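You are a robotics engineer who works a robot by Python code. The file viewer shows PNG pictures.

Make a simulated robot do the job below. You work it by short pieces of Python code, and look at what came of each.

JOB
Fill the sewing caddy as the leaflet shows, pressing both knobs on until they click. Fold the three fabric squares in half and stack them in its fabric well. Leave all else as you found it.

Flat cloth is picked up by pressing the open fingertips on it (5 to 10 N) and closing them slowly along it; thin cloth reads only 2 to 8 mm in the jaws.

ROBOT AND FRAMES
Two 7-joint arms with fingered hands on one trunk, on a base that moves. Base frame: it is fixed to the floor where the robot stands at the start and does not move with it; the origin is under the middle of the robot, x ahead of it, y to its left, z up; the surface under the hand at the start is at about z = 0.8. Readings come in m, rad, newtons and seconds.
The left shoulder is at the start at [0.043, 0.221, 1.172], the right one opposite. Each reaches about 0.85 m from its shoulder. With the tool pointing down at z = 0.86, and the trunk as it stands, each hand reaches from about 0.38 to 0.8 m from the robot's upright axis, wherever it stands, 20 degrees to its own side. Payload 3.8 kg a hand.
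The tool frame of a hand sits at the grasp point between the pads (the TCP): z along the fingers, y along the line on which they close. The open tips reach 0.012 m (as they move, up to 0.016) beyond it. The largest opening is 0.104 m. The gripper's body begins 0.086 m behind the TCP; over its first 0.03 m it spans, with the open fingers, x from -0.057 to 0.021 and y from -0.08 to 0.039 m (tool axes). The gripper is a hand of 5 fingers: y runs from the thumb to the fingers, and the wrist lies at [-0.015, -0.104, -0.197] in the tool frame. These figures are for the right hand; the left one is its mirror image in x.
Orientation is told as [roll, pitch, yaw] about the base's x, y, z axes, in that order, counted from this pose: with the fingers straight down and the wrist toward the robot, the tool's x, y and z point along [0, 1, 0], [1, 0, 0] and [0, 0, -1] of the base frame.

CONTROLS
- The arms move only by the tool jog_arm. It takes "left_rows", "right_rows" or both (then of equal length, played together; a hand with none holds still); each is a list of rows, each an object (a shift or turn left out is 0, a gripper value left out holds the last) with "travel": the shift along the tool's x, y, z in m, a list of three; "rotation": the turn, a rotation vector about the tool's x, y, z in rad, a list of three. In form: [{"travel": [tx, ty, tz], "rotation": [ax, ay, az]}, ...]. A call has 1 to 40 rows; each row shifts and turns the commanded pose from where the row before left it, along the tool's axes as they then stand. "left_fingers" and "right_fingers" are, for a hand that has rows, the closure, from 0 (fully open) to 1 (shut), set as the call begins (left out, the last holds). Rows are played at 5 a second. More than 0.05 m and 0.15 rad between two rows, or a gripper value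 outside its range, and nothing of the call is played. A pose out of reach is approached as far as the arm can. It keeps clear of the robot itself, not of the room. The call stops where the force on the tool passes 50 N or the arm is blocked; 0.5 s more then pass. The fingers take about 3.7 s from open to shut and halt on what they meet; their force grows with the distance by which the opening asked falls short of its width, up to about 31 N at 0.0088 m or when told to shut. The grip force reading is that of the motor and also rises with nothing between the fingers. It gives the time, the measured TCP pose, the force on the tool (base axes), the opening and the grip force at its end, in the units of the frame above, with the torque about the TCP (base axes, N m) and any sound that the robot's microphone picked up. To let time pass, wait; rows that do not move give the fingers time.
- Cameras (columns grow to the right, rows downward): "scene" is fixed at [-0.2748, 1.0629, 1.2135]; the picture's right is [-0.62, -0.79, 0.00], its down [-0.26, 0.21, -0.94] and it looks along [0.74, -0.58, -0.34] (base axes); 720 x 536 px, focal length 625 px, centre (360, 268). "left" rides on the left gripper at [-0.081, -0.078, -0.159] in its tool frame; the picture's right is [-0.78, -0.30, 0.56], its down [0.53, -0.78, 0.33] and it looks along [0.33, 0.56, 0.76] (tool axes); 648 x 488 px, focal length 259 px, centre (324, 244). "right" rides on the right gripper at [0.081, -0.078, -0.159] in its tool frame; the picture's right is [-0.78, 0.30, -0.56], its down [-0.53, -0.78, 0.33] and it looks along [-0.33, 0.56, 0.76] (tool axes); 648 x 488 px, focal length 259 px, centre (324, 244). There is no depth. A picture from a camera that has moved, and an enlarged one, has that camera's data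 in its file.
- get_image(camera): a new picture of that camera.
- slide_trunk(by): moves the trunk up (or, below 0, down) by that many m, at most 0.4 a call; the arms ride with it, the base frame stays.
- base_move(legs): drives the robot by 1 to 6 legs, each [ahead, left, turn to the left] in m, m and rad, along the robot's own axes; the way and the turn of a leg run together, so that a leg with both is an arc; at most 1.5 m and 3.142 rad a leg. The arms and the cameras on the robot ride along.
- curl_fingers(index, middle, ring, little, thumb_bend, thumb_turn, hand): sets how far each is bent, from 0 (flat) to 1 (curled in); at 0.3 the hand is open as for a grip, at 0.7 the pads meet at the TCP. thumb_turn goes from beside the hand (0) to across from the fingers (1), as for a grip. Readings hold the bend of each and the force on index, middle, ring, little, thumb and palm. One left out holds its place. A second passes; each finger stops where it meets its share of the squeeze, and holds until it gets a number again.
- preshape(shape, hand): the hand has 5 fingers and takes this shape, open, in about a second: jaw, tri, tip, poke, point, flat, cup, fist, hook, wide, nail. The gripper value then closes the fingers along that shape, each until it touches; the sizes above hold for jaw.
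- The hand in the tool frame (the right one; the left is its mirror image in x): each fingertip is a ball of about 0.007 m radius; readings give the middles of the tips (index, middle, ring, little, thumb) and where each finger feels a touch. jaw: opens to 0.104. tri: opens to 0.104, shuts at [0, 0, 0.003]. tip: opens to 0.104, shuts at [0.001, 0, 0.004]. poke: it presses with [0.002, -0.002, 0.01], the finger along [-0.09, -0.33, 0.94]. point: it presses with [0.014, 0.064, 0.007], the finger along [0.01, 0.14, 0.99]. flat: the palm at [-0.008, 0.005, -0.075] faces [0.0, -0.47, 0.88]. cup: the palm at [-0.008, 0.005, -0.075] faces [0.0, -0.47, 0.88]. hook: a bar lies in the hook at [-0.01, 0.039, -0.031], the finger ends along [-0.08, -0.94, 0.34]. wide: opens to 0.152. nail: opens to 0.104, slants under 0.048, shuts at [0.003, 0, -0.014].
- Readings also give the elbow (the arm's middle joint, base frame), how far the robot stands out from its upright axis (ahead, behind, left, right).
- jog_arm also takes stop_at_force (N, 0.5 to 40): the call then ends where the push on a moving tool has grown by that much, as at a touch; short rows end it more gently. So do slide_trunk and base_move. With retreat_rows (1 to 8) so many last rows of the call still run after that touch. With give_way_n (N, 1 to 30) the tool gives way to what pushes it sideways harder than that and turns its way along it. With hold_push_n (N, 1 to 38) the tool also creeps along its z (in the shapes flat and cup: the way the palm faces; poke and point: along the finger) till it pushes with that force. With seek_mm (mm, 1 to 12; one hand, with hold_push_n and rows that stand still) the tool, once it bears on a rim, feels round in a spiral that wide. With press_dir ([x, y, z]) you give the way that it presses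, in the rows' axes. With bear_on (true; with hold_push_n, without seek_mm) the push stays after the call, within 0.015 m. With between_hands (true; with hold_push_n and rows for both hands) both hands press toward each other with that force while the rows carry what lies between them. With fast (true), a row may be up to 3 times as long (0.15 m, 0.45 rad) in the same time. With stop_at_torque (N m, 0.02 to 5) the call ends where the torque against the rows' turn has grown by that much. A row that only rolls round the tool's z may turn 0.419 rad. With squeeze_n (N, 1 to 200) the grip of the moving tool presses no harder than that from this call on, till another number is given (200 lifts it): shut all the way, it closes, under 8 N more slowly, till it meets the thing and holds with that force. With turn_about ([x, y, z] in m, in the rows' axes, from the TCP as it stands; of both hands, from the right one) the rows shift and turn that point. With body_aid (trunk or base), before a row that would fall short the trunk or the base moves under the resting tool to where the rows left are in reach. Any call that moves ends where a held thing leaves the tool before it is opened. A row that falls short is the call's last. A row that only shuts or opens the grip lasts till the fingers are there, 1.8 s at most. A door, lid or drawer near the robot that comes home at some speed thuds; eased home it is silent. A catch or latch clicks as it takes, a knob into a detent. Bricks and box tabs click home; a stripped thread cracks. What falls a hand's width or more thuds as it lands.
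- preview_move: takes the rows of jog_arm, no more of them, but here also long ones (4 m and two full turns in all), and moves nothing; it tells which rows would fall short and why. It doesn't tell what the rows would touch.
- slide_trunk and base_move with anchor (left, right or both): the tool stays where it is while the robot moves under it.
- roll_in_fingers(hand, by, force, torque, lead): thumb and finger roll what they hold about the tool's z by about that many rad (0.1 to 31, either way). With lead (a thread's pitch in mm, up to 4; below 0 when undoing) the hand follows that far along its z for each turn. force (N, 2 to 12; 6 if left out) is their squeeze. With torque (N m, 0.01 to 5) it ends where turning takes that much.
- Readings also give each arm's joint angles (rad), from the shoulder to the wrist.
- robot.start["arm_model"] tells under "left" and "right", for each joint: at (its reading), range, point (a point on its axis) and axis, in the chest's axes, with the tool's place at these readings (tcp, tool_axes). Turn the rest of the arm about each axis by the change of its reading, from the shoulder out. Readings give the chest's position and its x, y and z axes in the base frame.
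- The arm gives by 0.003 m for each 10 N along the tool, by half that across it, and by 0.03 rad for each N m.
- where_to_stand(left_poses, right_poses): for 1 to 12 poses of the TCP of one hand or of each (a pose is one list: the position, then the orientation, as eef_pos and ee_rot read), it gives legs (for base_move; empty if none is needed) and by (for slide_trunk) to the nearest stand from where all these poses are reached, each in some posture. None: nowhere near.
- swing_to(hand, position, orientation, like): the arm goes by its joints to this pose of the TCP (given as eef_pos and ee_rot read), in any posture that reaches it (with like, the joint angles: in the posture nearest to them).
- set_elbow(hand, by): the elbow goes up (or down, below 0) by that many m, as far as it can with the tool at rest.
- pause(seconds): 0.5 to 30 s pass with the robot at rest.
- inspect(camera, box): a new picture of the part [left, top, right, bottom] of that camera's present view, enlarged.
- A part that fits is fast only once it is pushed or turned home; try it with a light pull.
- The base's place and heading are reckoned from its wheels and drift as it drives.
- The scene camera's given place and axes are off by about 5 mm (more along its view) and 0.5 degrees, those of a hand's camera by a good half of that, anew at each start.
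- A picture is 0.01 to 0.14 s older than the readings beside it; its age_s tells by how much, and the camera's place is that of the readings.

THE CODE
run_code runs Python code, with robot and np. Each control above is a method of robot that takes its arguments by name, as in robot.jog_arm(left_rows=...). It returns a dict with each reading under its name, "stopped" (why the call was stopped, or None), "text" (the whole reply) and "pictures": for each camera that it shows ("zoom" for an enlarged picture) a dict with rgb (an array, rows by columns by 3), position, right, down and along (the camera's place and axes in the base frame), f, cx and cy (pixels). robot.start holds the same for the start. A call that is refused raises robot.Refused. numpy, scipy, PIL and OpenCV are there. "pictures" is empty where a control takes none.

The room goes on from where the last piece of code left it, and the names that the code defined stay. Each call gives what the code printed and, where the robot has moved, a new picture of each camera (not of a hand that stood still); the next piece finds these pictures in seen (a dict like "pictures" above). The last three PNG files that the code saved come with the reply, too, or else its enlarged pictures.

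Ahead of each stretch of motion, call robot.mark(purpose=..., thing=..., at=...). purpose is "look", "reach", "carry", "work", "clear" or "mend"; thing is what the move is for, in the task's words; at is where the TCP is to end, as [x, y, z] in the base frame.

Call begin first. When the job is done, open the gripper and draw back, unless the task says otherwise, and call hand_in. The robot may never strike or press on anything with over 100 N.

Request:
begin()

```text
The code runs in /workdir/runs/start0.
clock: 0.0
left_eef_pos: [0.4457, 0.3126, 1.0477]
left_ee_rot: [0.002, -0.007, -0.002]
left_ft_force: [0.0, 0.0, 0.0]
left_wrist_torque: [0.0, 0.0, 0.0]
left_width: 0.1037
left_finger_force: 0.1
left_shape: jaw
left_bend: [0.3, 0.3, 0.3, 0.3, 0.3, 0.97]
left_finger forces: [0.0, 0.0, 0.0, 0.0, 0.1, 0.0]
left_fingertips: [[-0.0057, 0.0583, 0.0024], [0.0105, 0.0598, 0.0043], [0.0287, 0.0595, 0.0002], [0.0433, 0.0575, -0.0188], [0.0, -0.059, 0.0017]]
left_joint angles: [0.527, 0.744, 0.141, 2.246, 0.812, -1.913, 0.368]
left_elbow: [0.155, 0.4219, 0.9891]
right_eef_pos: [0.4255, -0.0506, 0.972]
right_ee_rot: [-0.003, 0.005, -0.007]
right_ft_force: [0.0, 0.0, 0.0]
right_wrist_torque: [0.0, 0.0, 0.0]
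right_width: 0.1037
right_finger_force: 0.0
right_shape: jaw
right_bend: [0.3, 0.3, 0.3, 0.3, 0.3, 0.97]
right_finger forces: [0.0, 0.0, 0.0, 0.0, 0.0, 0.0]
right_fingertips: [[0.0056, 0.0575, 0.0035], [-0.0114, 0.0586, 0.0037], [-0.0284, 0.0585, -0.0004], [-0.0428, 0.0573, -0.019], [0.0006, -0.0585, 0.0022]]
right_joint angles: [0.421, -0.14, -0.494, 2.26, -0.312, -2.005, 0.307]
right_elbow: [0.1541, -0.166, 0.9061]
trunk travel left (down, up): [-0.248, 0.208]
robot x, y, heading: [0.0008, -0.0044, -0.001]
stands out: [0.52, 0.34, 0.5, 0.3]
chest position: [0.0036, 0.0001, 1.1759]
chest axes: [[0.9934, 0.0, -0.1149], [0.0, 1.0, -0.0001], [0.1149, 0.0001, 0.9934]]
at 0 s; pictures: scene, right, left
```

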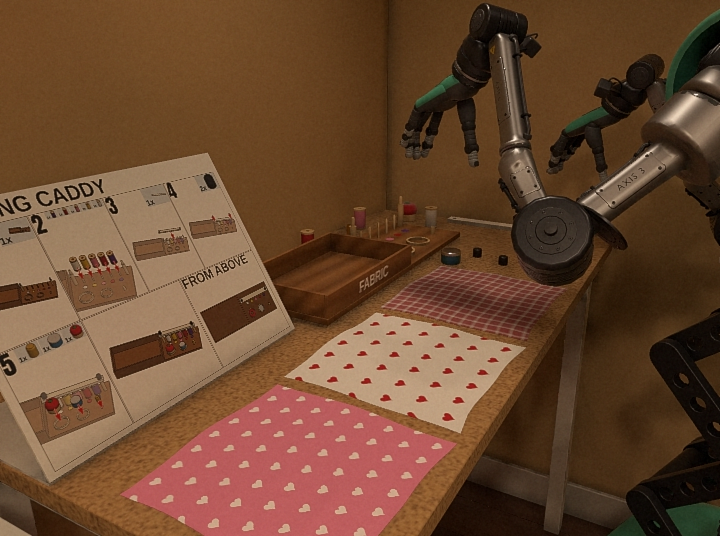

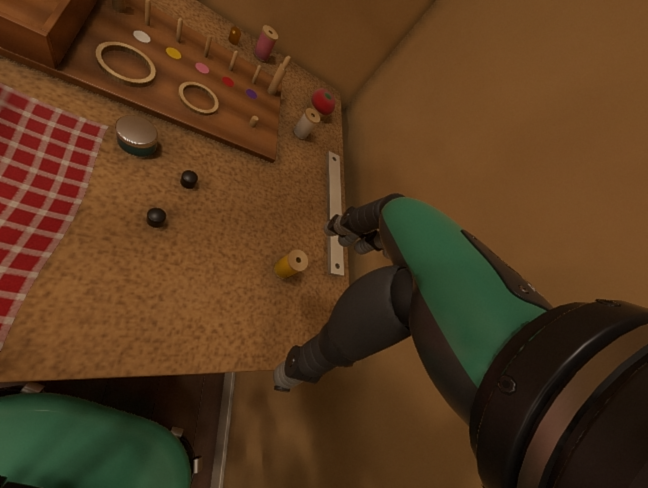

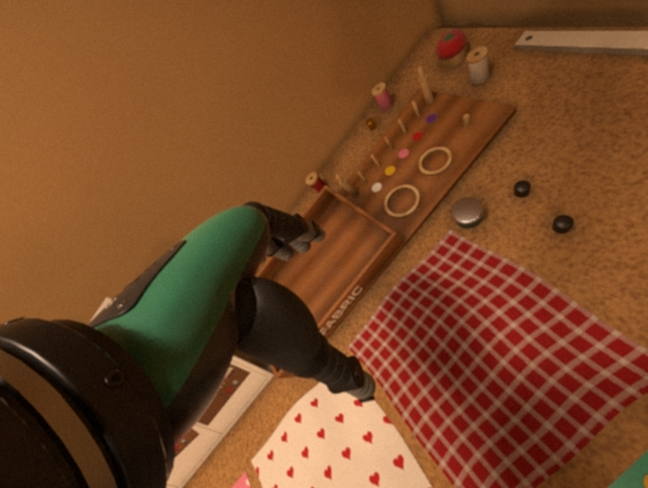

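```python
from PIL import Image
import cv2, os
print(robot.start.keys())
print(robot.start['arm_model'])
def save(p,name,scale=1):
    im=Image.fromarray(np.asarray(p['rgb']).astype(np.uint8))
    if scale!=1: im=im.resize((int(im.width*scale),int(im.height*scale)),Image.LANCZOS)
    im.save(name)
Z=[]
for i,b in enumerate([[0,140,300,490],[0,170,150,330],[100,150,260,300]]):
    r=robot.inspect(camera='scene',box=b)
    p=r['pictures']['zoom']; Z.append(p)
    print({k:v for k,v in p.items() if k!='rgb'},p['rgb'].shape)
    save(p,f'z{i}.png')
```

```text
dict_keys(['stopped', 'text', 'clock', 'left_eef_pos', 'left_ee_rot', 'left_ft_force', 'left_wrist_torque', 'left_width', 'left_finger_force', 'left_shape', 'left_bend', 'left_finger forces', 'left_fingertips', 'left_joint angles', 'left_elbow', 'right_eef_pos', 'right_ee_rot', 'right_ft_force', 'right_wrist_torque', 'right_width', 'right_finger_force', 'right_shape', 'right_bend', 'right_finger forces', 'right_fingertips', 'right_joint angles', 'right_elbow', 'trunk travel left (down, up)', 'robot x, y, heading', 'stands out', 'chest position', 'chest axes', 'pictures', 'arm_model'])
{'left': {'at': [0.52761, 0.74281, 0.14102, 2.24572, 0.81123, -1.91358, 0.36826], 'range': [[-1.15192, 2.96706], [-0.40143, 2.56563], [-2.56563, 2.56563], [0.03491, 2.51327], [-2.86234, 2.86234], [-2.00713, 2.00713], [-3.00197, 3.00197]], 'point': [[0.0397, 0.152, 0.0003], [0.0397, 0.221, 0.0003], [0.0722, 0.2802, -0.0555], [0.172, 0.4216, -0.1684], [0.2373, 0.4032, -0.083], [0.3262, 0.327, 0.1068], [0.3644, 0.3271, 0.0672]], 'axis': [[0.0, -1.0, -0.0001], [0.8639, 0.0, 0.5036], [-0.371, -0.6764, 0.6363], [0.4588, -0.7292, -0.5078], [-0.3986, 0.3419, -0.851], [-0.26, -0.932, -0.2526], [-0.6944, -0.0013, 0.7195]], 'slides': [False, False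, False, False, False, False, False], 'tcp': [0.4538, 0.3124, -0.0763], 'tool_axes': [[0.001, 1.0, 0.0028], [0.9926, -0.0014, 0.1216], [0.1216, 0.0026, -0.9926]]}, 'right': {'at': [0.4201, -0.14015, -0.49445, 2.25968, -0.31189, -2.00503, 0.30683], 'range': [[-1.15192, 2.96706], [-0.40143, 2.56563], [-2.56563, 2.56563], [0.03491, 2.51327], [-2.86234, 2.86234], [-2.00713, 2.00713], [-3.00197, 3.00197]], 'point': [[0.0398, -0.1522, 0.0002], [0.0398, -0.2212, 0.0002], [0.0751, -0.209, -0.079], [0.1807, -0.1665, -0.2514], [0.2405, -0.1257, -0.1698], [0.3169, -0.0646, 0.0306], [0.3546, -0.065, -0.0094]], 'axis': [[0.0, -1.0, -0.0001], [-0.913, 0.0, -0.408], [0.404, 0.1398, -0.904], [0.4835, -0.8716, 0.0813], [0.3426, 0.2739, 0.8987], [0.2129, -0.9543, 0.2097], [0.686, -0.0068, -0.7276]], 'slides': [False, False, False, False, False, False, False], 'tcp': [0.4425, -0.051, -0.154], 'tool_axes': [[0.0072, 1.0, -0.0026], [0.9939, -0.0069, 0.11], [0.11, -0.0034, -0.9939]]}}
{'position': array([-0.2748,  1.0629,  1.2135]), 'right': array([-0.6185, -0.7858,  0.    ]), 'down': array([-0.2641,  0.2079, -0.9418]), 'along': array([ 0.7401, -0.5825, -0.3361]), 'f': 957.8, 'cx': 551.3, 'cy': 196.0, 'age_s': 0.117} (536, 720, 3)
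{'position': array([-0.2748,  1.0629,  1.2135]), 'right': array([-0.6185, -0.7858,  0.    ]), 'down': array([-0.2641,  0.2079, -0.9418]), 'along': array([ 0.7401, -0.5825, -0.3361]), 'f': 2095.2, 'cx': 1206.0, 'cy': 328.3, 'age_s': 0.117} (536, 720, 3)
{'position': array([-0.2748,  1.0629,  1.2135]), 'right': array([-0.6185, -0.7858,  0.    ]), 'down': array([-0.2641,  0.2079, -0.9418]), 'along': array([ 0.7401, -0.5825, -0.3361]), 'f': 2234.9, 'cx': 1003.2, 'cy': 421.7, 'age_s': 0.117} (536, 720, 3)
at 0 s; pictures: z0.png, z1.png, z2.png
```

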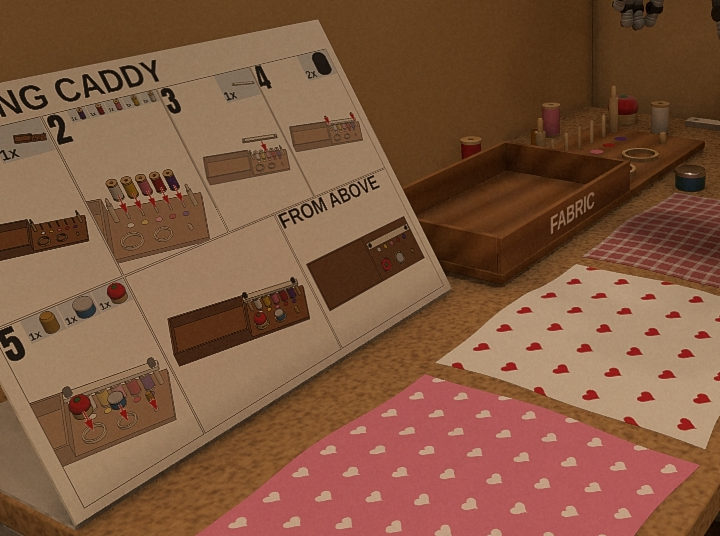

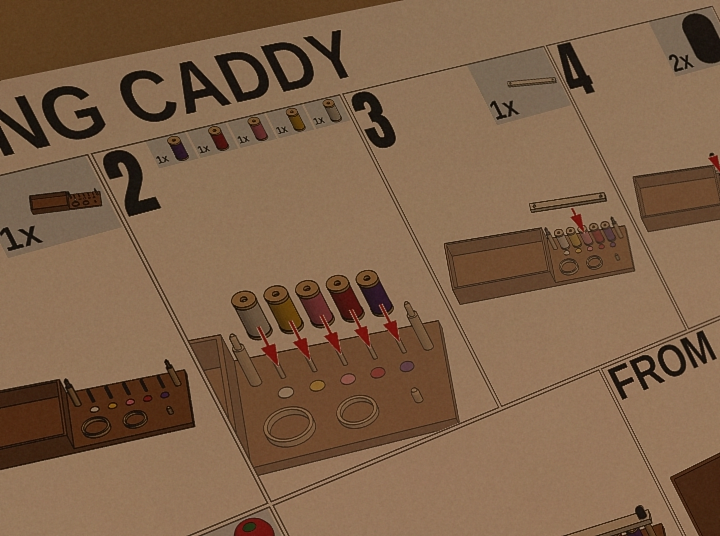

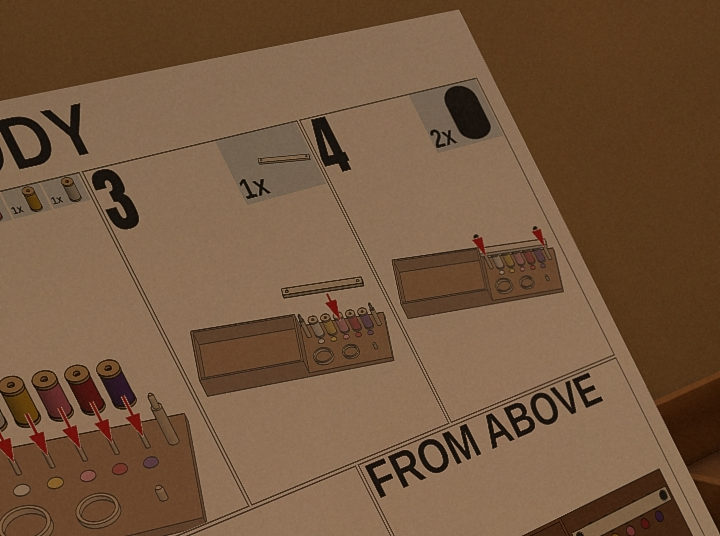

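```python
for i,b in enumerate([[0,320,125,460],[100,300,220,390],[180,250,290,350]]):
    r=robot.inspect(camera='scene',box=b)
    p=r['pictures']['zoom']; Z.append(p)
    save(p,f'z{i}.png',1.5)
```

```text
at 0 s; pictures: z0.png, z1.png, z2.png
```

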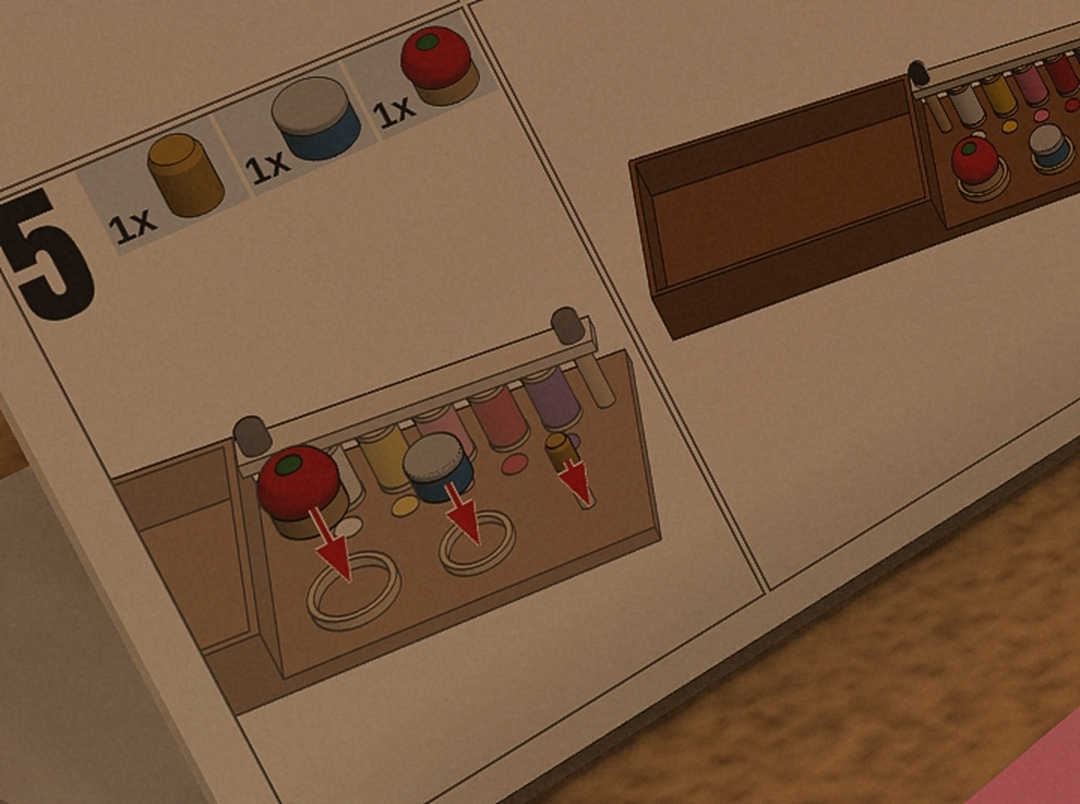

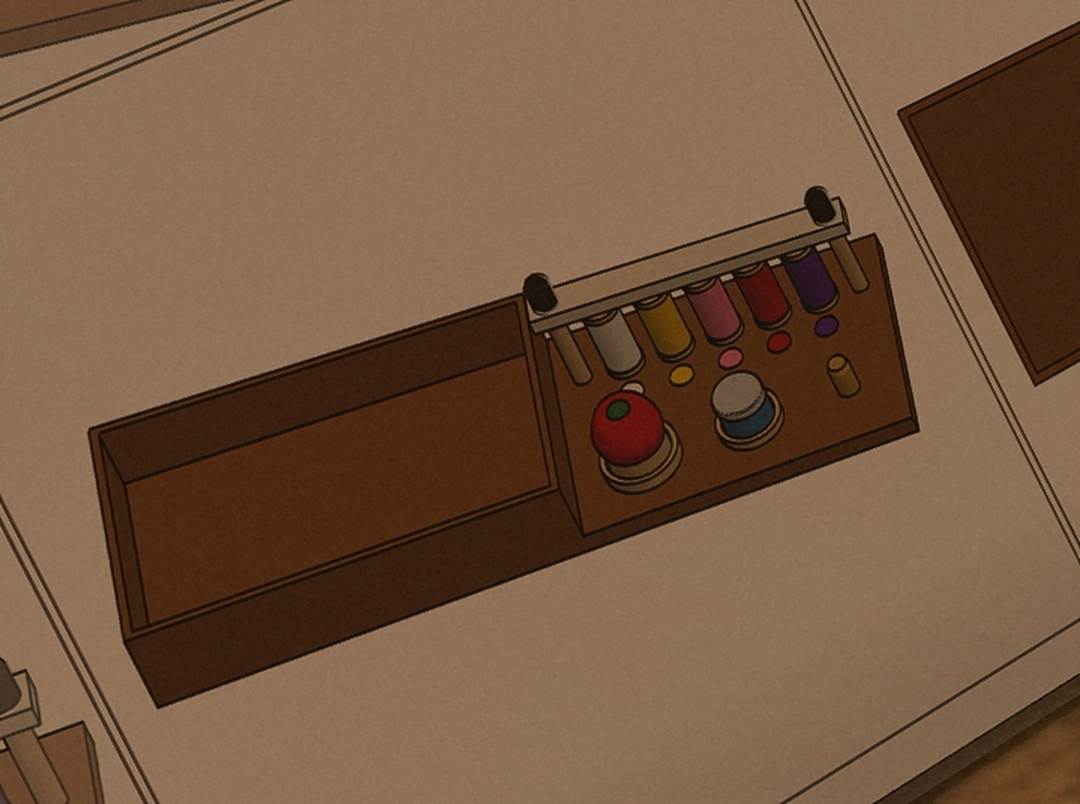

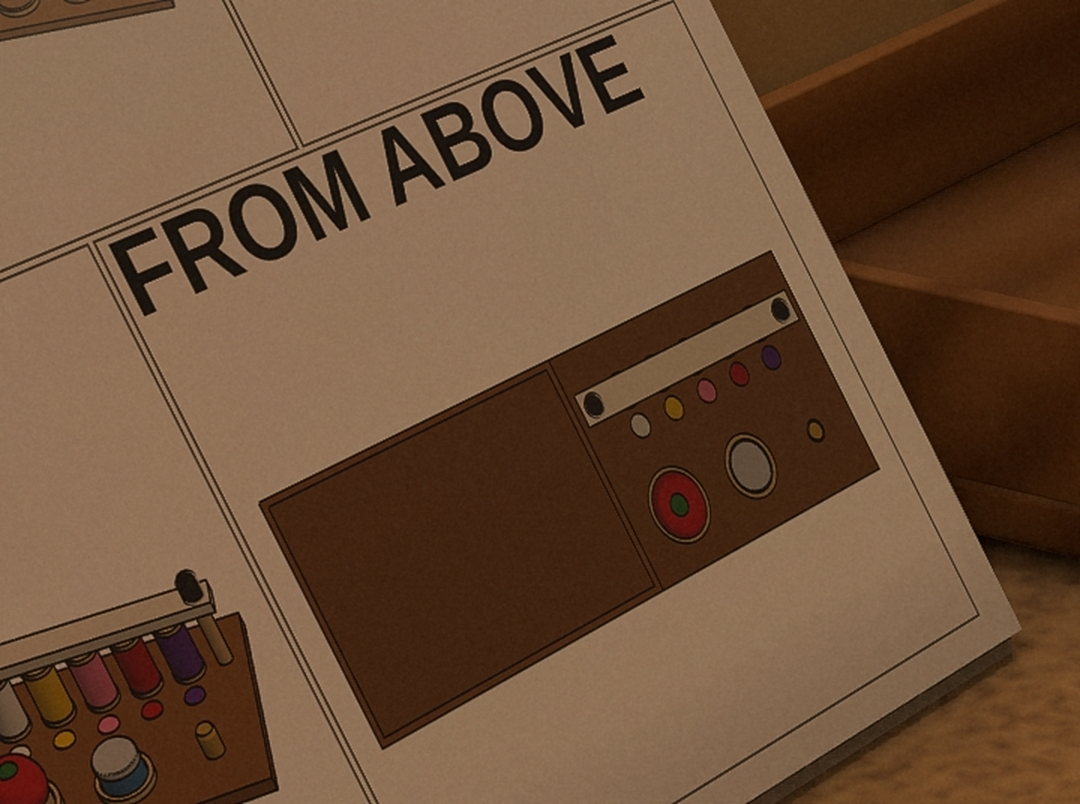

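```python
S={}
for i,(c,b) in enumerate([('scene',[280,180,410,275]),('scene',[380,185,520,280]),('right',[90,0,360,200])]):
    r=robot.inspect(camera=c,box=b)
    p=r['pictures']['zoom']; S[i]=p
    save(p,f'z{i}.png',1.5)
```

```text
at 0 s; pictures: z0.png, z1.png, z2.png
```

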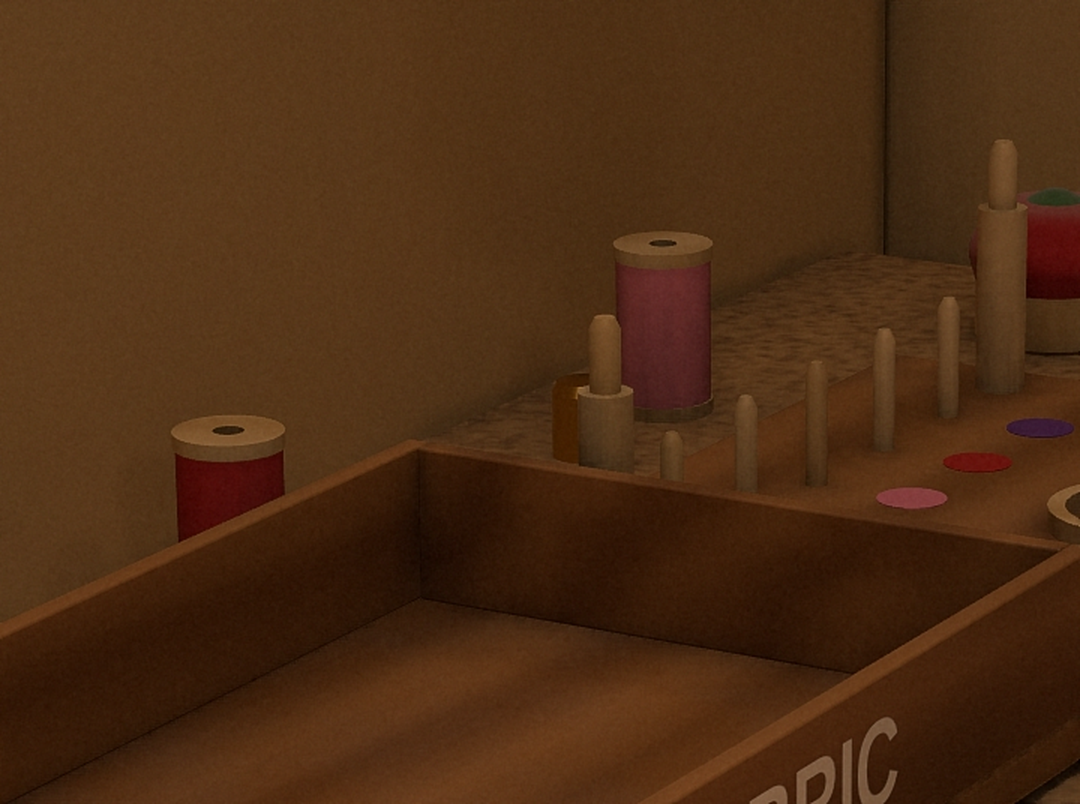

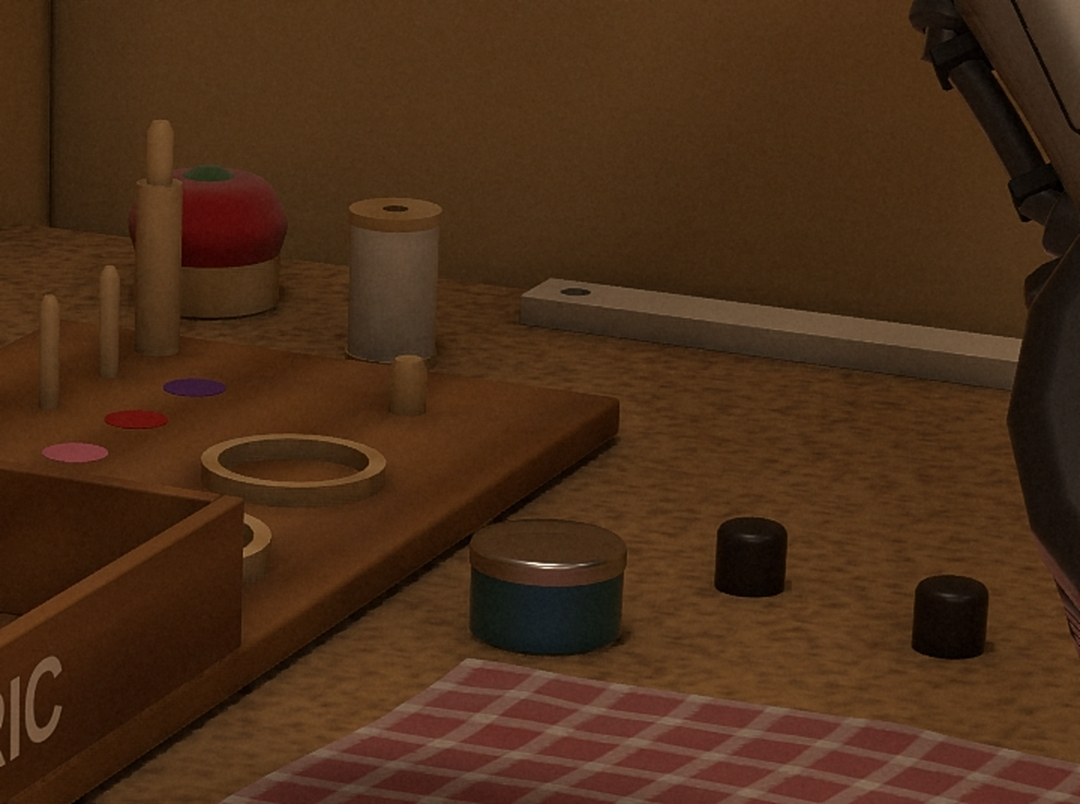

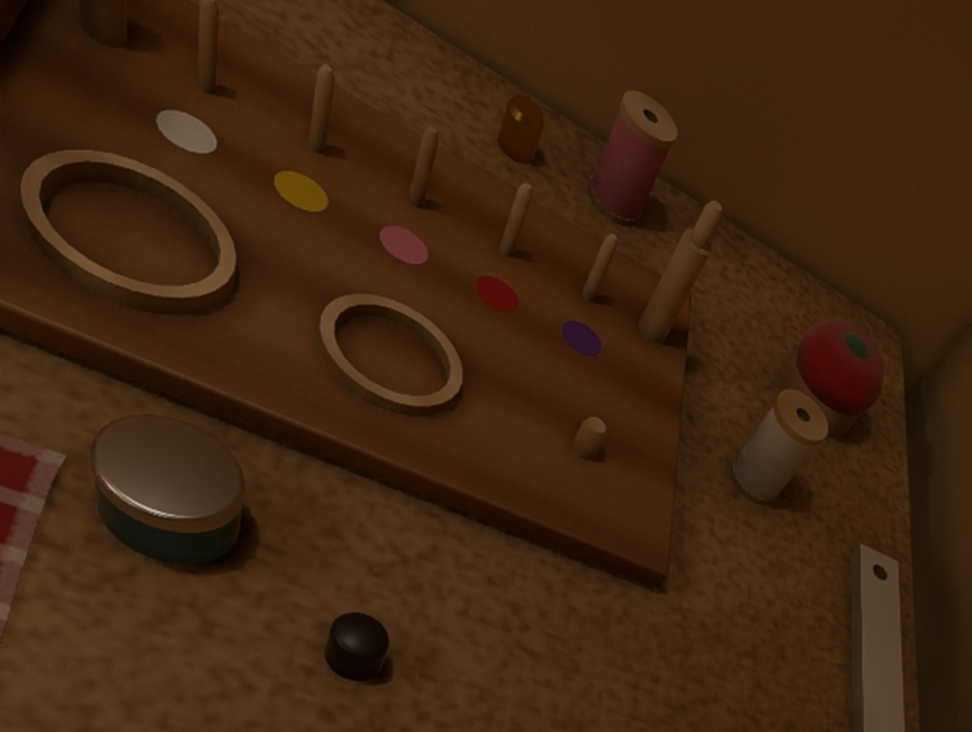

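```python
for i,(c,b) in enumerate([('left',[280,10,540,240]),('left',[60,170,360,488]),('right',[240,120,400,300])]):
    r=robot.inspect(camera=c,box=b)
    p=r['pictures']['zoom']; S[i+3]=p
    save(p,f'z{i}.png',1.5)
P0=robot.start['pictures']
for k,p in P0.items(): print(k,{a:v for a,v in p.items() if a!='rgb'})
```

```text
scene {'position': array([-0.2748,  1.0629,  1.2135]), 'right': array([-0.6185, -0.7858,  0.    ]), 'down': array([-0.2641,  0.2079, -0.9418]), 'along': array([ 0.7401, -0.5825, -0.3361]), 'f': 625.4, 'cx': 360.0, 'cy': 268.0, 'age_s': 0.117}
right {'position': array([0.3489, 0.032 , 1.1313]), 'right': array([ 0.293 , -0.7767,  0.5575]), 'down': array([-0.7822, -0.53  , -0.3274]), 'along': array([ 0.5498, -0.3401, -0.7629]), 'f': 259.0, 'cx': 324.0, 'cy': 244.0, 'age_s': 0.111}
left {'position': array([0.3672, 0.2306, 1.2069]), 'right': array([-0.2934, -0.7739, -0.5613]), 'down': array([-0.7737,  0.537 , -0.336 ]), 'along': array([ 0.5615,  0.3358, -0.7564]), 'f': 259.0, 'cx': 324.0, 'cy': 244.0, 'age_s': 0.093}
at 0 s; pictures: z0.png, z1.png, z2.png
```

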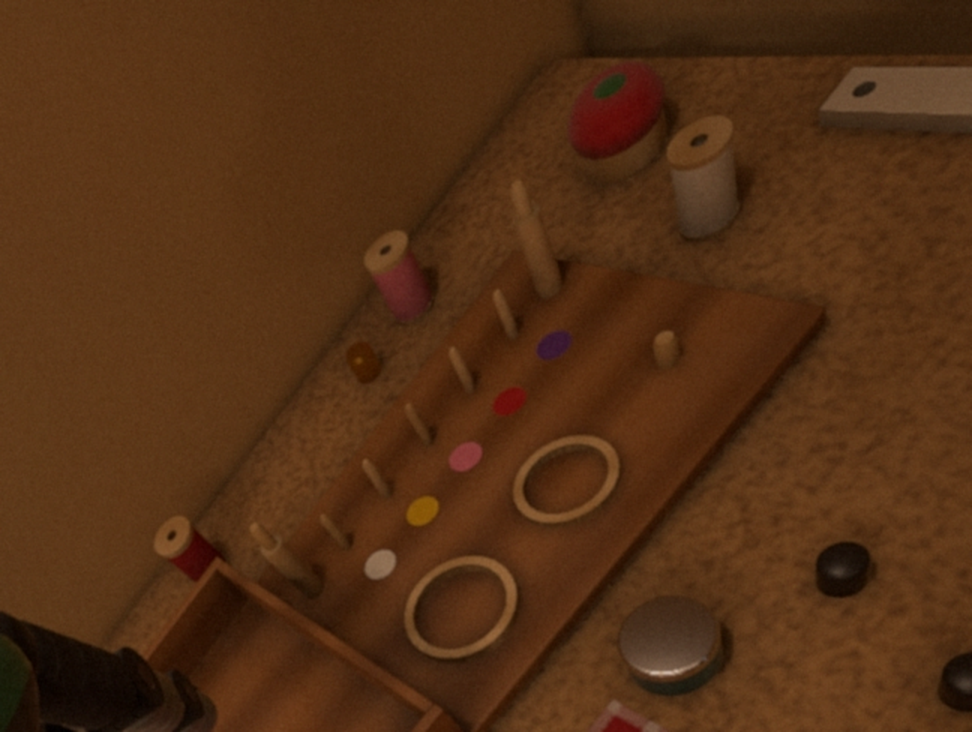

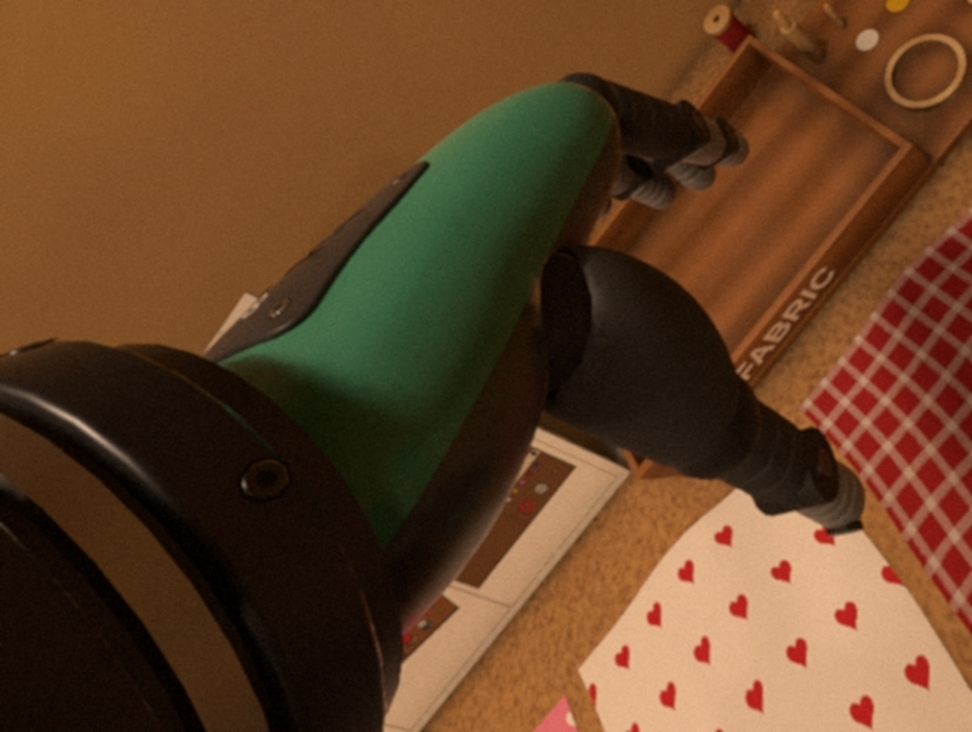

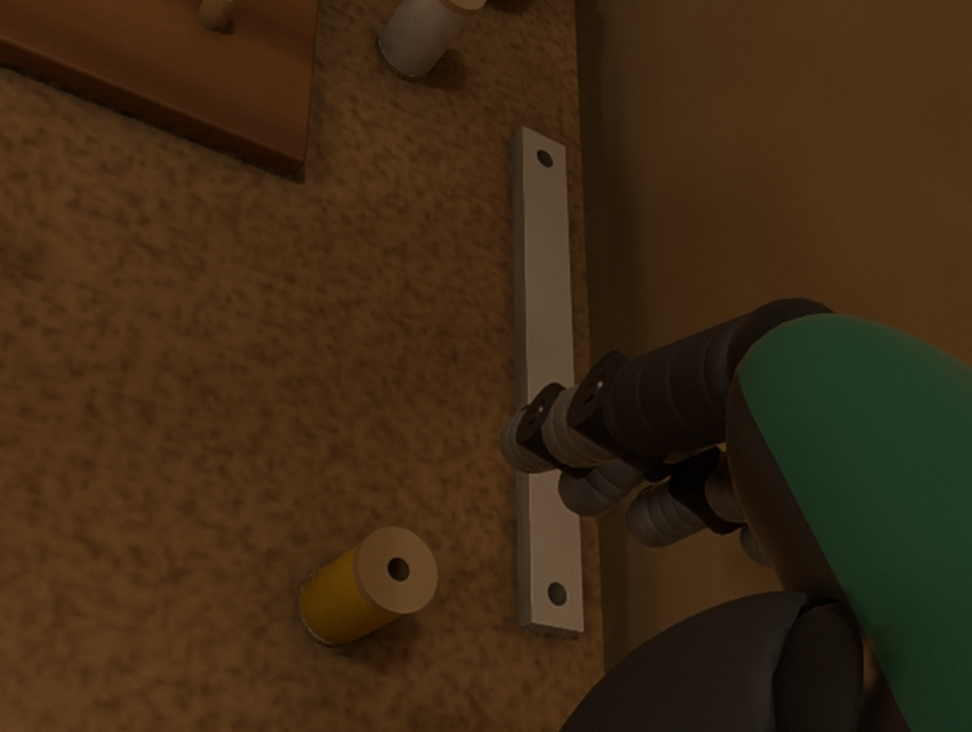

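```python
from scipy.spatial.transform import Rotation as Rot
np.set_printoptions(precision=4,suppress=True,linewidth=160)
def ray(p,u,v,s=1.0):
    u=u/s; v=v/s
    d=np.array(p['along'])+np.array(p['right'])*(u-p['cx'])/p['f']+np.array(p['down'])*(v-p['cy'])/p['f']
    return np.array(p['position'],float),d/np.linalg.norm(d)
def onz(p,u,v,z,s=1.0):
    o,d=ray(p,u,v,s); return o+d*(z-o[2])/d[2]
def tri(rays):
    A=np.zeros((3,3));b=np.zeros(3)
    for o,d in rays:
        M=np.eye(3)-np.outer(d,d);A+=M;b+=M@o
    x=np.linalg.solve(A,b)
    return x,np.array([np.linalg.norm(np.cross(x-o,d)) for o,d in rays])
def proj(p,X):
    X=np.asarray(X,float)-np.array(p['position'])
    z=X@np.array(p['along'])
    return np.stack([p['cx']+p['f']*(X@np.array(p['right']))/z,p['cy']+p['f']*(X@np.array(p['down']))/z],-1)
# S0,S1 scene; S2 right ; S3 left; S5 right
obs={
'dot_purple':[(1,194,387),(2,581,338),(3,554,345)],
'dot_red':[(1,136,419),(2,497,294),(3,510,401)],
'dot_pink':[(1,75,452),(2,404,245),(3,465,456)],
'dot_yel':[(2,301,191),(3,422,511)],
'dot_wh':[(2,186,131),(3,380,564)],
'postR_top':[(1,160,121),(2,712,205),(3,517,183)],
'postL_top':[(0,604,316),(3,256,527)],
'pin_pur':[(0,948,298),(2,611,237),(3,498,292)],
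'pin_red':[(0,884,329),(2,525,186),(3,453,349)],
'pin_pink':[(0,816,362),(2,430,130),(3,410,406)],
'pin_yel':[(0,746,396),(2,326,68),(3,367,462)],
'pin_wh':[(0,672,432),(3,325,516)],
'sp_pink':[(0,662,243),(2,650,115),(3,385,250)],
'sp_red':[(0,228,430),(3,172,535)],
'sp_wh':[(1,395,208),(2,803,413),(3,699,140)],
'cush':[(1,208,171),(2,856,346),(3,609,85)],
'barhole':[(1,575,291),(2,880,572),(3,864,89)],
'tin':[(1,548,541),(2,168,466),(3,670,636)],
'knobA':[(1,751,524),(2,358,635),(3,843,558)],
'thpeg':[(1,409,358),(2,595,425),(3,667,338)],
'ringS':[(1,293,458),(2,391,349),(3,566,478)],
'ringL':[(2,128,222),(3,461,607)],
'thimble':[(2,524,106),(3,360,352)],
'corner':[(1,618,399),(2,666,572),(3,824,308)],
'cloth':[(1,469,659),(2,66,455),(3,613,703)],
}
PT={}
for k,v in obs.items():
    x,e=tri([ray(S[i],u,w,1.5) for i,u,w in v]); PT[k]=x
    print(k,x,e)
```

```text
dot_purple [0.7608 0.1134 0.8064] [0.0005 0.0015 0.0018]
dot_red [0.746  0.1501 0.8066] [0.0004 0.0013 0.0016]
dot_pink [0.7314 0.1871 0.8071] [0.0005 0.0012 0.0016]
dot_yel [0.7169 0.2243 0.8074] [0.001 0.001]
dot_wh [0.7025 0.2612 0.8073] [0.0011 0.0011]
postR_top [0.8009 0.0933 0.8788] [0.0012 0.0028 0.0038]
postL_top [0.718  0.3017 0.8794] [0.0012 0.0012]
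pin_pur [0.7883 0.1242 0.8401] [0.0007 0.002  0.0026]
pin_red [0.7734 0.1611 0.8406] [0.0007 0.0019 0.0024]
pin_pink [0.7584 0.1979 0.8408] [0.0006 0.0017 0.0021]
pin_yel [0.7436 0.2345 0.841 ] [0.0007 0.0011 0.0015]
pin_wh [0.7304 0.2702 0.8407] [0.0009 0.0009]
sp_pink [0.8859 0.1514 0.8421] [0.002  0.0015 0.0027]
sp_red [0.7987 0.3623 0.8439] [0.003 0.003]
sp_wh [0.7808 0.0105 0.8421] [0.0013 0.0018 0.0028]
cush [0.8747 0.0049 0.835 ] [0.0008 0.0023 0.0028]
barhole [ 0.7783 -0.0724  0.801 ] [0.002  0.0017 0.0026]
tin [0.5575 0.1703 0.8203] [0.0021 0.0007 0.0023]
knobA [0.5497 0.0984 0.8123] [0.0028 0.002  0.0021]
thpeg [0.7003 0.0815 0.8229] [0.0018 0.0017 0.0026]
ringS [0.6699 0.1574 0.8139] [0.0011 0.0016 0.002 ]
ringL [0.6349 0.2364 0.8191] [0.0008 0.0008]
thimble [0.8529 0.1985 0.8196] [0.0013 0.0013]
corner [0.6706 0.0228 0.8067] [0.0017 0.0013 0.0024]
cloth [0.5546 0.203  0.7953] [0.0008 0.0006 0.001 ]
at 0 s; pictures: none, as the robot has not moved
```

```python
def ortho(p,z,x0,x1,y0,y1,res=0.001,grid=0.05,gain=1.5):
    xs=np.arange(x1,x0,-res); ys=np.arange(y1,y0,-res)
    Y,X=np.meshgrid(ys,xs)
    W=np.stack([X,Y,np.full_like(X,z)],-1)
    uv=proj(p,W).astype(np.float32)-0.5
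    dep=(W-np.array(p['position']))@np.array(p['along'])
    im=cv2.remap(np.asarray(p['rgb']).astype(np.uint8),uv[...,0],uv[...,1],cv2.INTER_CUBIC)
    im[dep<0.01]=0
    im=np.clip(im.astype(float)*gain,0,255).astype(np.uint8)
    if grid:
        ov=im.copy()
        for x in np.arange(np.ceil(x0/grid)*grid,x1,grid):
            r=int(round((x1-x)/res)); cv2.line(ov,(0,r),(im.shape[1],r),(0,255,255),1); cv2.putText(im,f'{x:.2f}',(2,r-2),0,0.4,(255,255,255),1);cv2.putText(ov,f'{x:.2f}',(2,r-2),0,0.4,(255,255,255),1)
        for y in np.arange(np.ceil(y0/grid)*grid,y1,grid):
            c=int(round((y1-y)/res)); cv2.line(ov,(c,0),(c,im.shape[0]),(0,255,255),1); cv2.putText(im,f'{y:.2f}',(c+2,12),0,0.4,(255,255,255),1);cv2.putText(ov,f'{y:.2f}',(c+2,12),0,0.4,(255,255,255),1)
        im=cv2.addWeighted(im,0.75,ov,0.25,0)
    return im
for i,c in enumerate(['scene','left','right']):
    Image.fromarray(ortho(P0[c],0.794,-0.1,1.1,-0.3,1.2,res=0.0012,grid=0.1)).save(f'z{i}.png')
```

```text
at 0 s; pictures: z0.png, z1.png, z2.png
```

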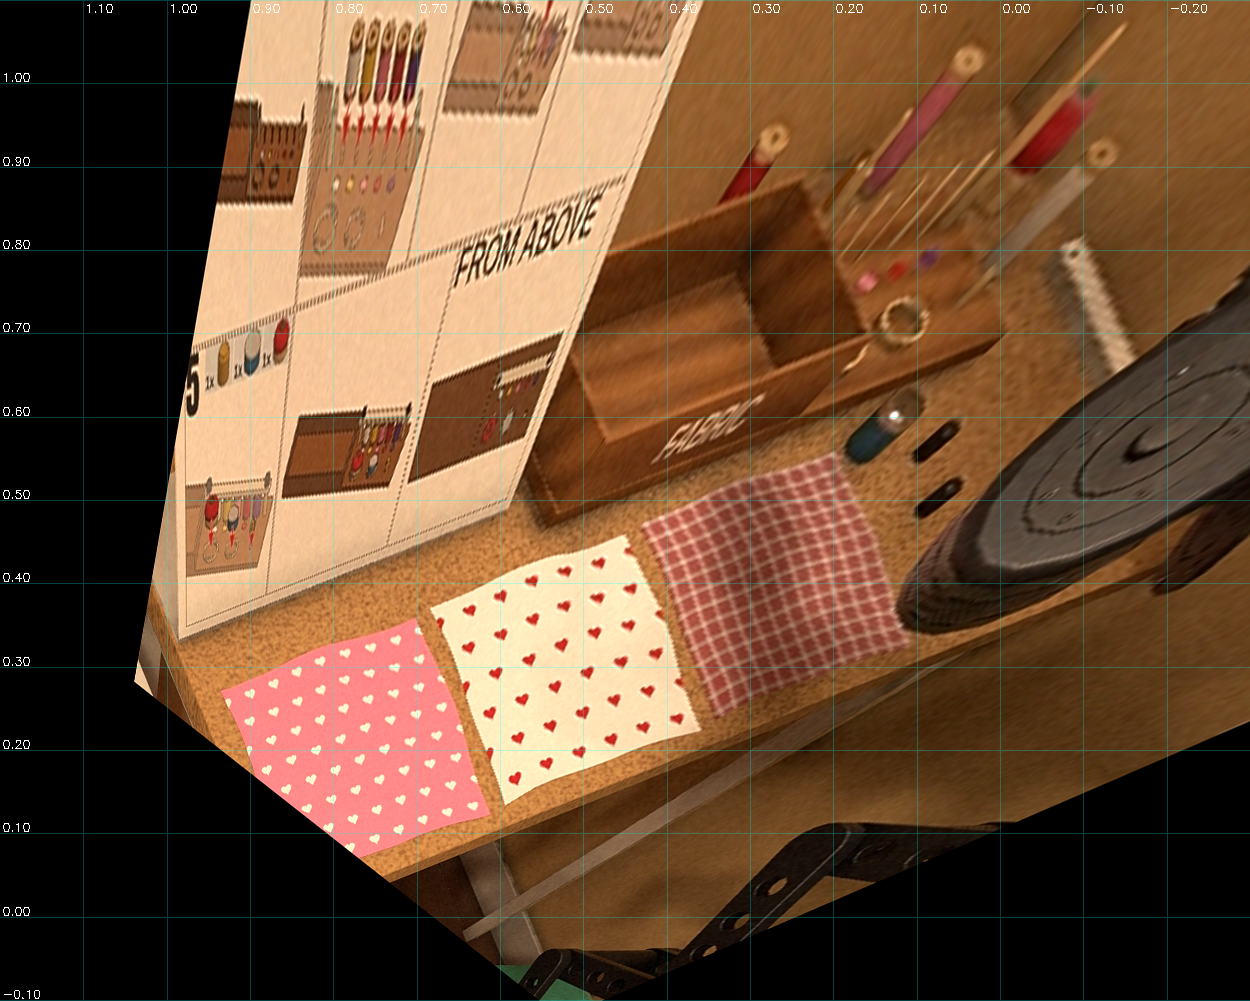

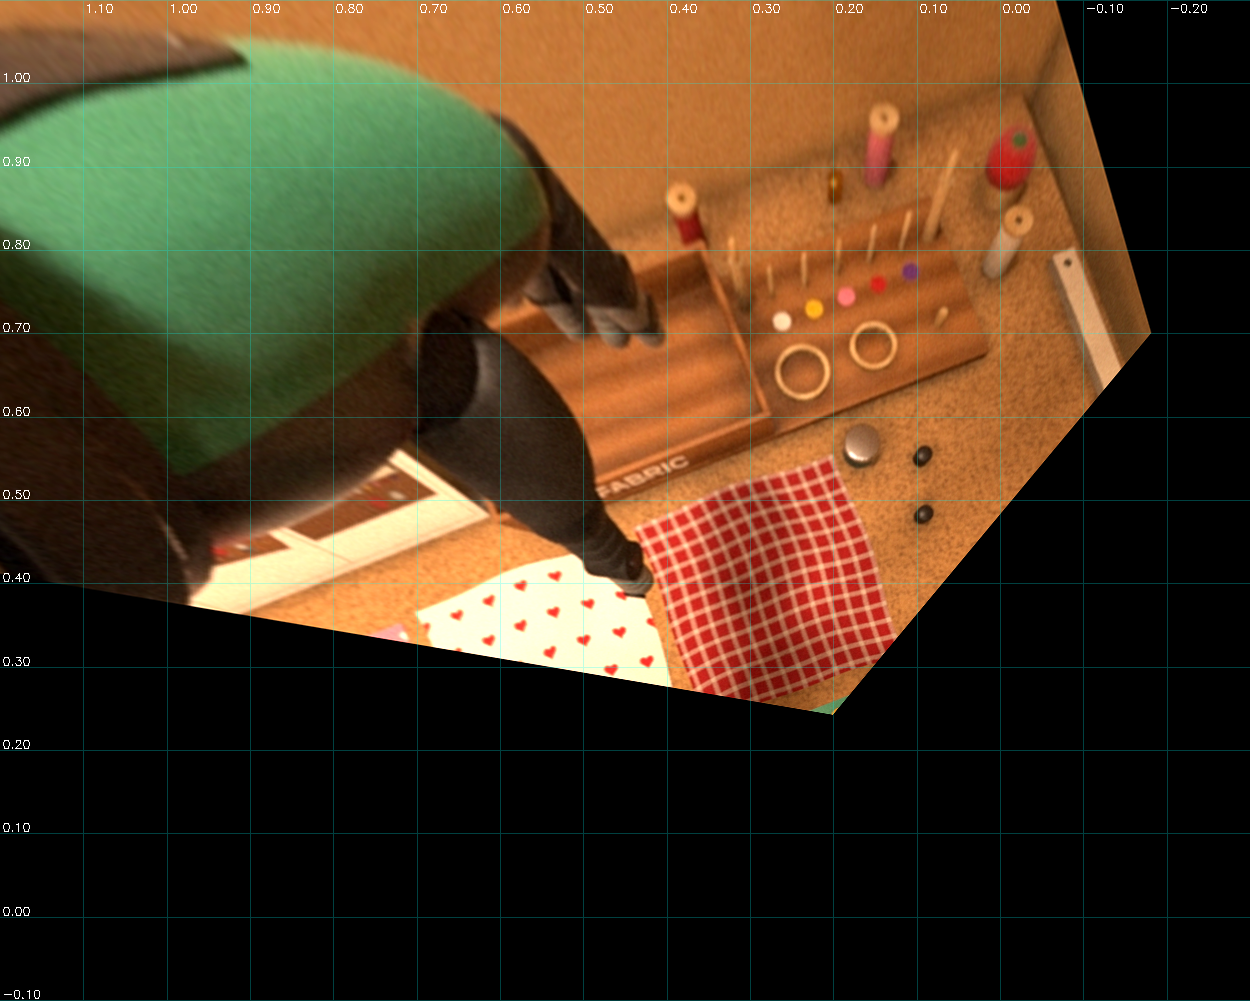

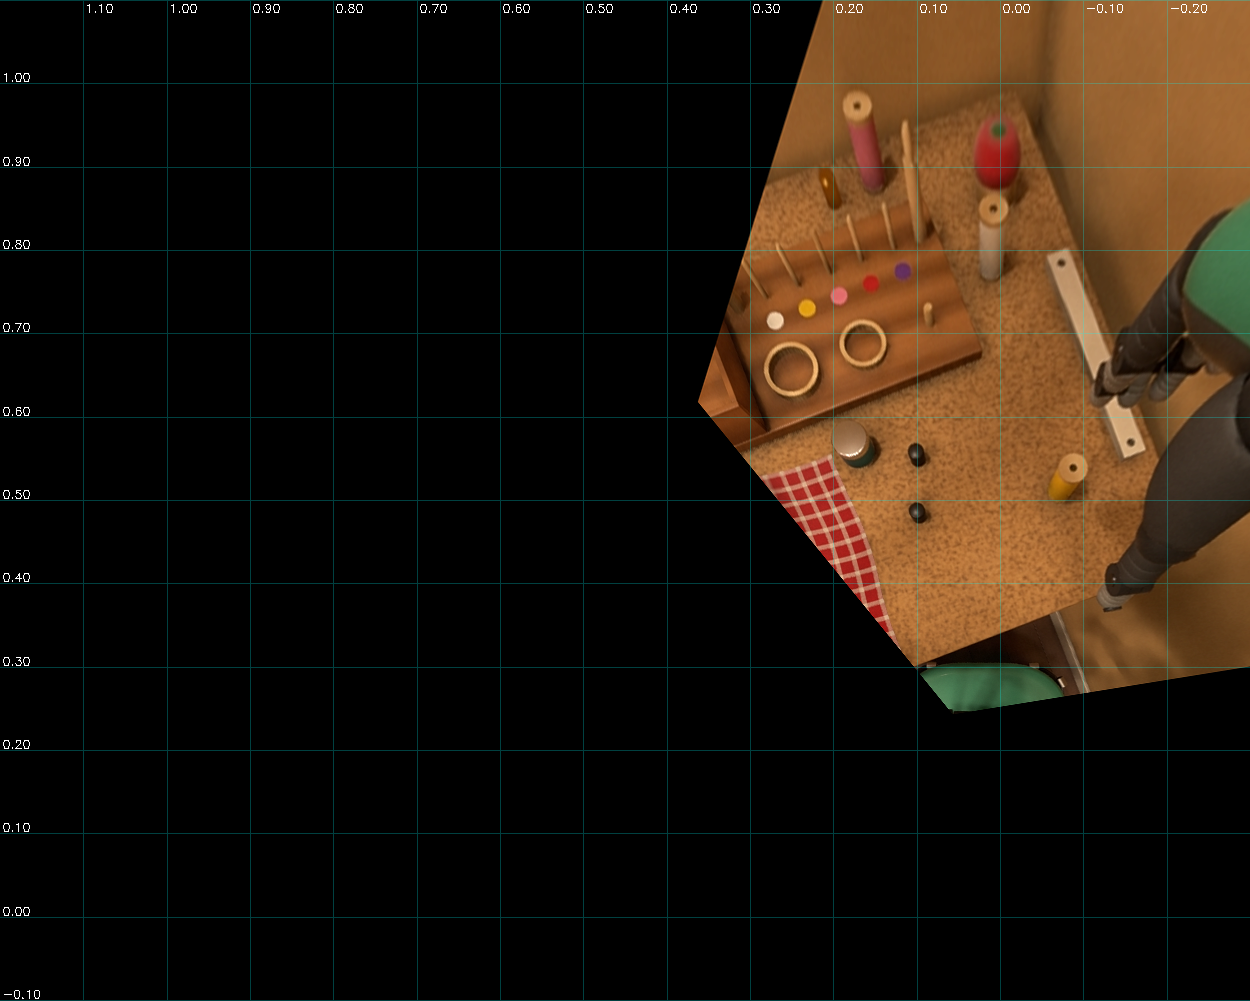

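```python
d=PT['dot_wh']-PT['dot_purple']; print(np.degrees(np.arctan2(-d[0],d[1])))
TH=np.radians(21.5)
U=np.array([np.cos(TH),np.sin(TH),0]);V=np.array([-np.sin(TH),np.cos(TH),0]);ZZ=np.array([0,0,1.])
def toT(p): p=np.asarray(p,float); return np.stack([p@U,p@V,p[...,2]],-1)
def frT(a,b,z): return a*U+b*V+z*ZZ
for k,v in PT.items(): print(k,toT(v))
# wall corner: vertical line
def hray(p,u,v,s=1):
    o,d=ray(p,u,v,s); o=o.copy();o[2]=0;d=d.copy();d[2]=0;return o,d/np.linalg.norm(d)
rs=[hray(S[0],885,100,1.5),hray(P0['right'],400,42),hray(P0['right'],345,98),hray(S[3],583,40,1.5)]
x,e=tri(rs);print('wall corner',x,toT(x),e)
def orthoT(p,z,a0,a1,b0,b1,res=0.001,grid=0.05,gain=1.5):
    q=dict(p); 
    for k in ['position','right','down','along']: q[k]=toT(p[k])
    return ortho(q,z,a0,a1,b0,b1,res,grid,gain)
for i,c in enumerate(['scene','left','right']):
    Image.fromarray(orthoT(P0[c],0.794,0.2,1.05,-0.5,0.9,res=0.001,grid=0.1)).save(f'z{i}.png')
```

```text
21.528439649728625
dot_purple [ 0.7495 -0.1734  0.8064]
dot_red [ 0.7491 -0.1338  0.8066]
dot_pink [ 0.7491 -0.094   0.8071]
dot_yel [ 0.7492 -0.0541  0.8074]
dot_wh [ 0.7494 -0.0144  0.8073]
postR_top [ 0.7793 -0.2067  0.8788]
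postL_top [0.7786 0.0176 0.8794]
pin_pur [ 0.779  -0.1733  0.8401]
pin_red [ 0.7786 -0.1335  0.8406]
pin_pink [ 0.7781 -0.0938  0.8408]
pin_yel [ 0.7778 -0.0544  0.841 ]
pin_wh [ 0.7786 -0.0163  0.8407]
sp_pink [ 0.8798 -0.1839  0.8421]
sp_red [0.8759 0.0443 0.8439]
sp_wh [ 0.7303 -0.2764  0.8421]
cush [ 0.8156 -0.3161  0.835 ]
barhole [ 0.6977 -0.3526  0.801 ]
tin [ 0.5811 -0.0459  0.8203]
knobA [ 0.5475 -0.1099  0.8123]
thpeg [ 0.6815 -0.1808  0.8229]
ringS [ 0.681  -0.0991  0.8139]
ringL [ 0.6774 -0.0127  0.8191]
thimble [ 0.8663 -0.1279  0.8196]
corner [ 0.6323 -0.2246  0.8067]
cloth [ 0.5904 -0.0144  0.7953]
wall corner [ 1.0101 -0.0437  0.    ] [ 0.9237 -0.4109  0.    ] [0.0019 0.0063 0.0077 0.0031]
at 0 s; pictures: z0.png, z1.png, z2.png
```

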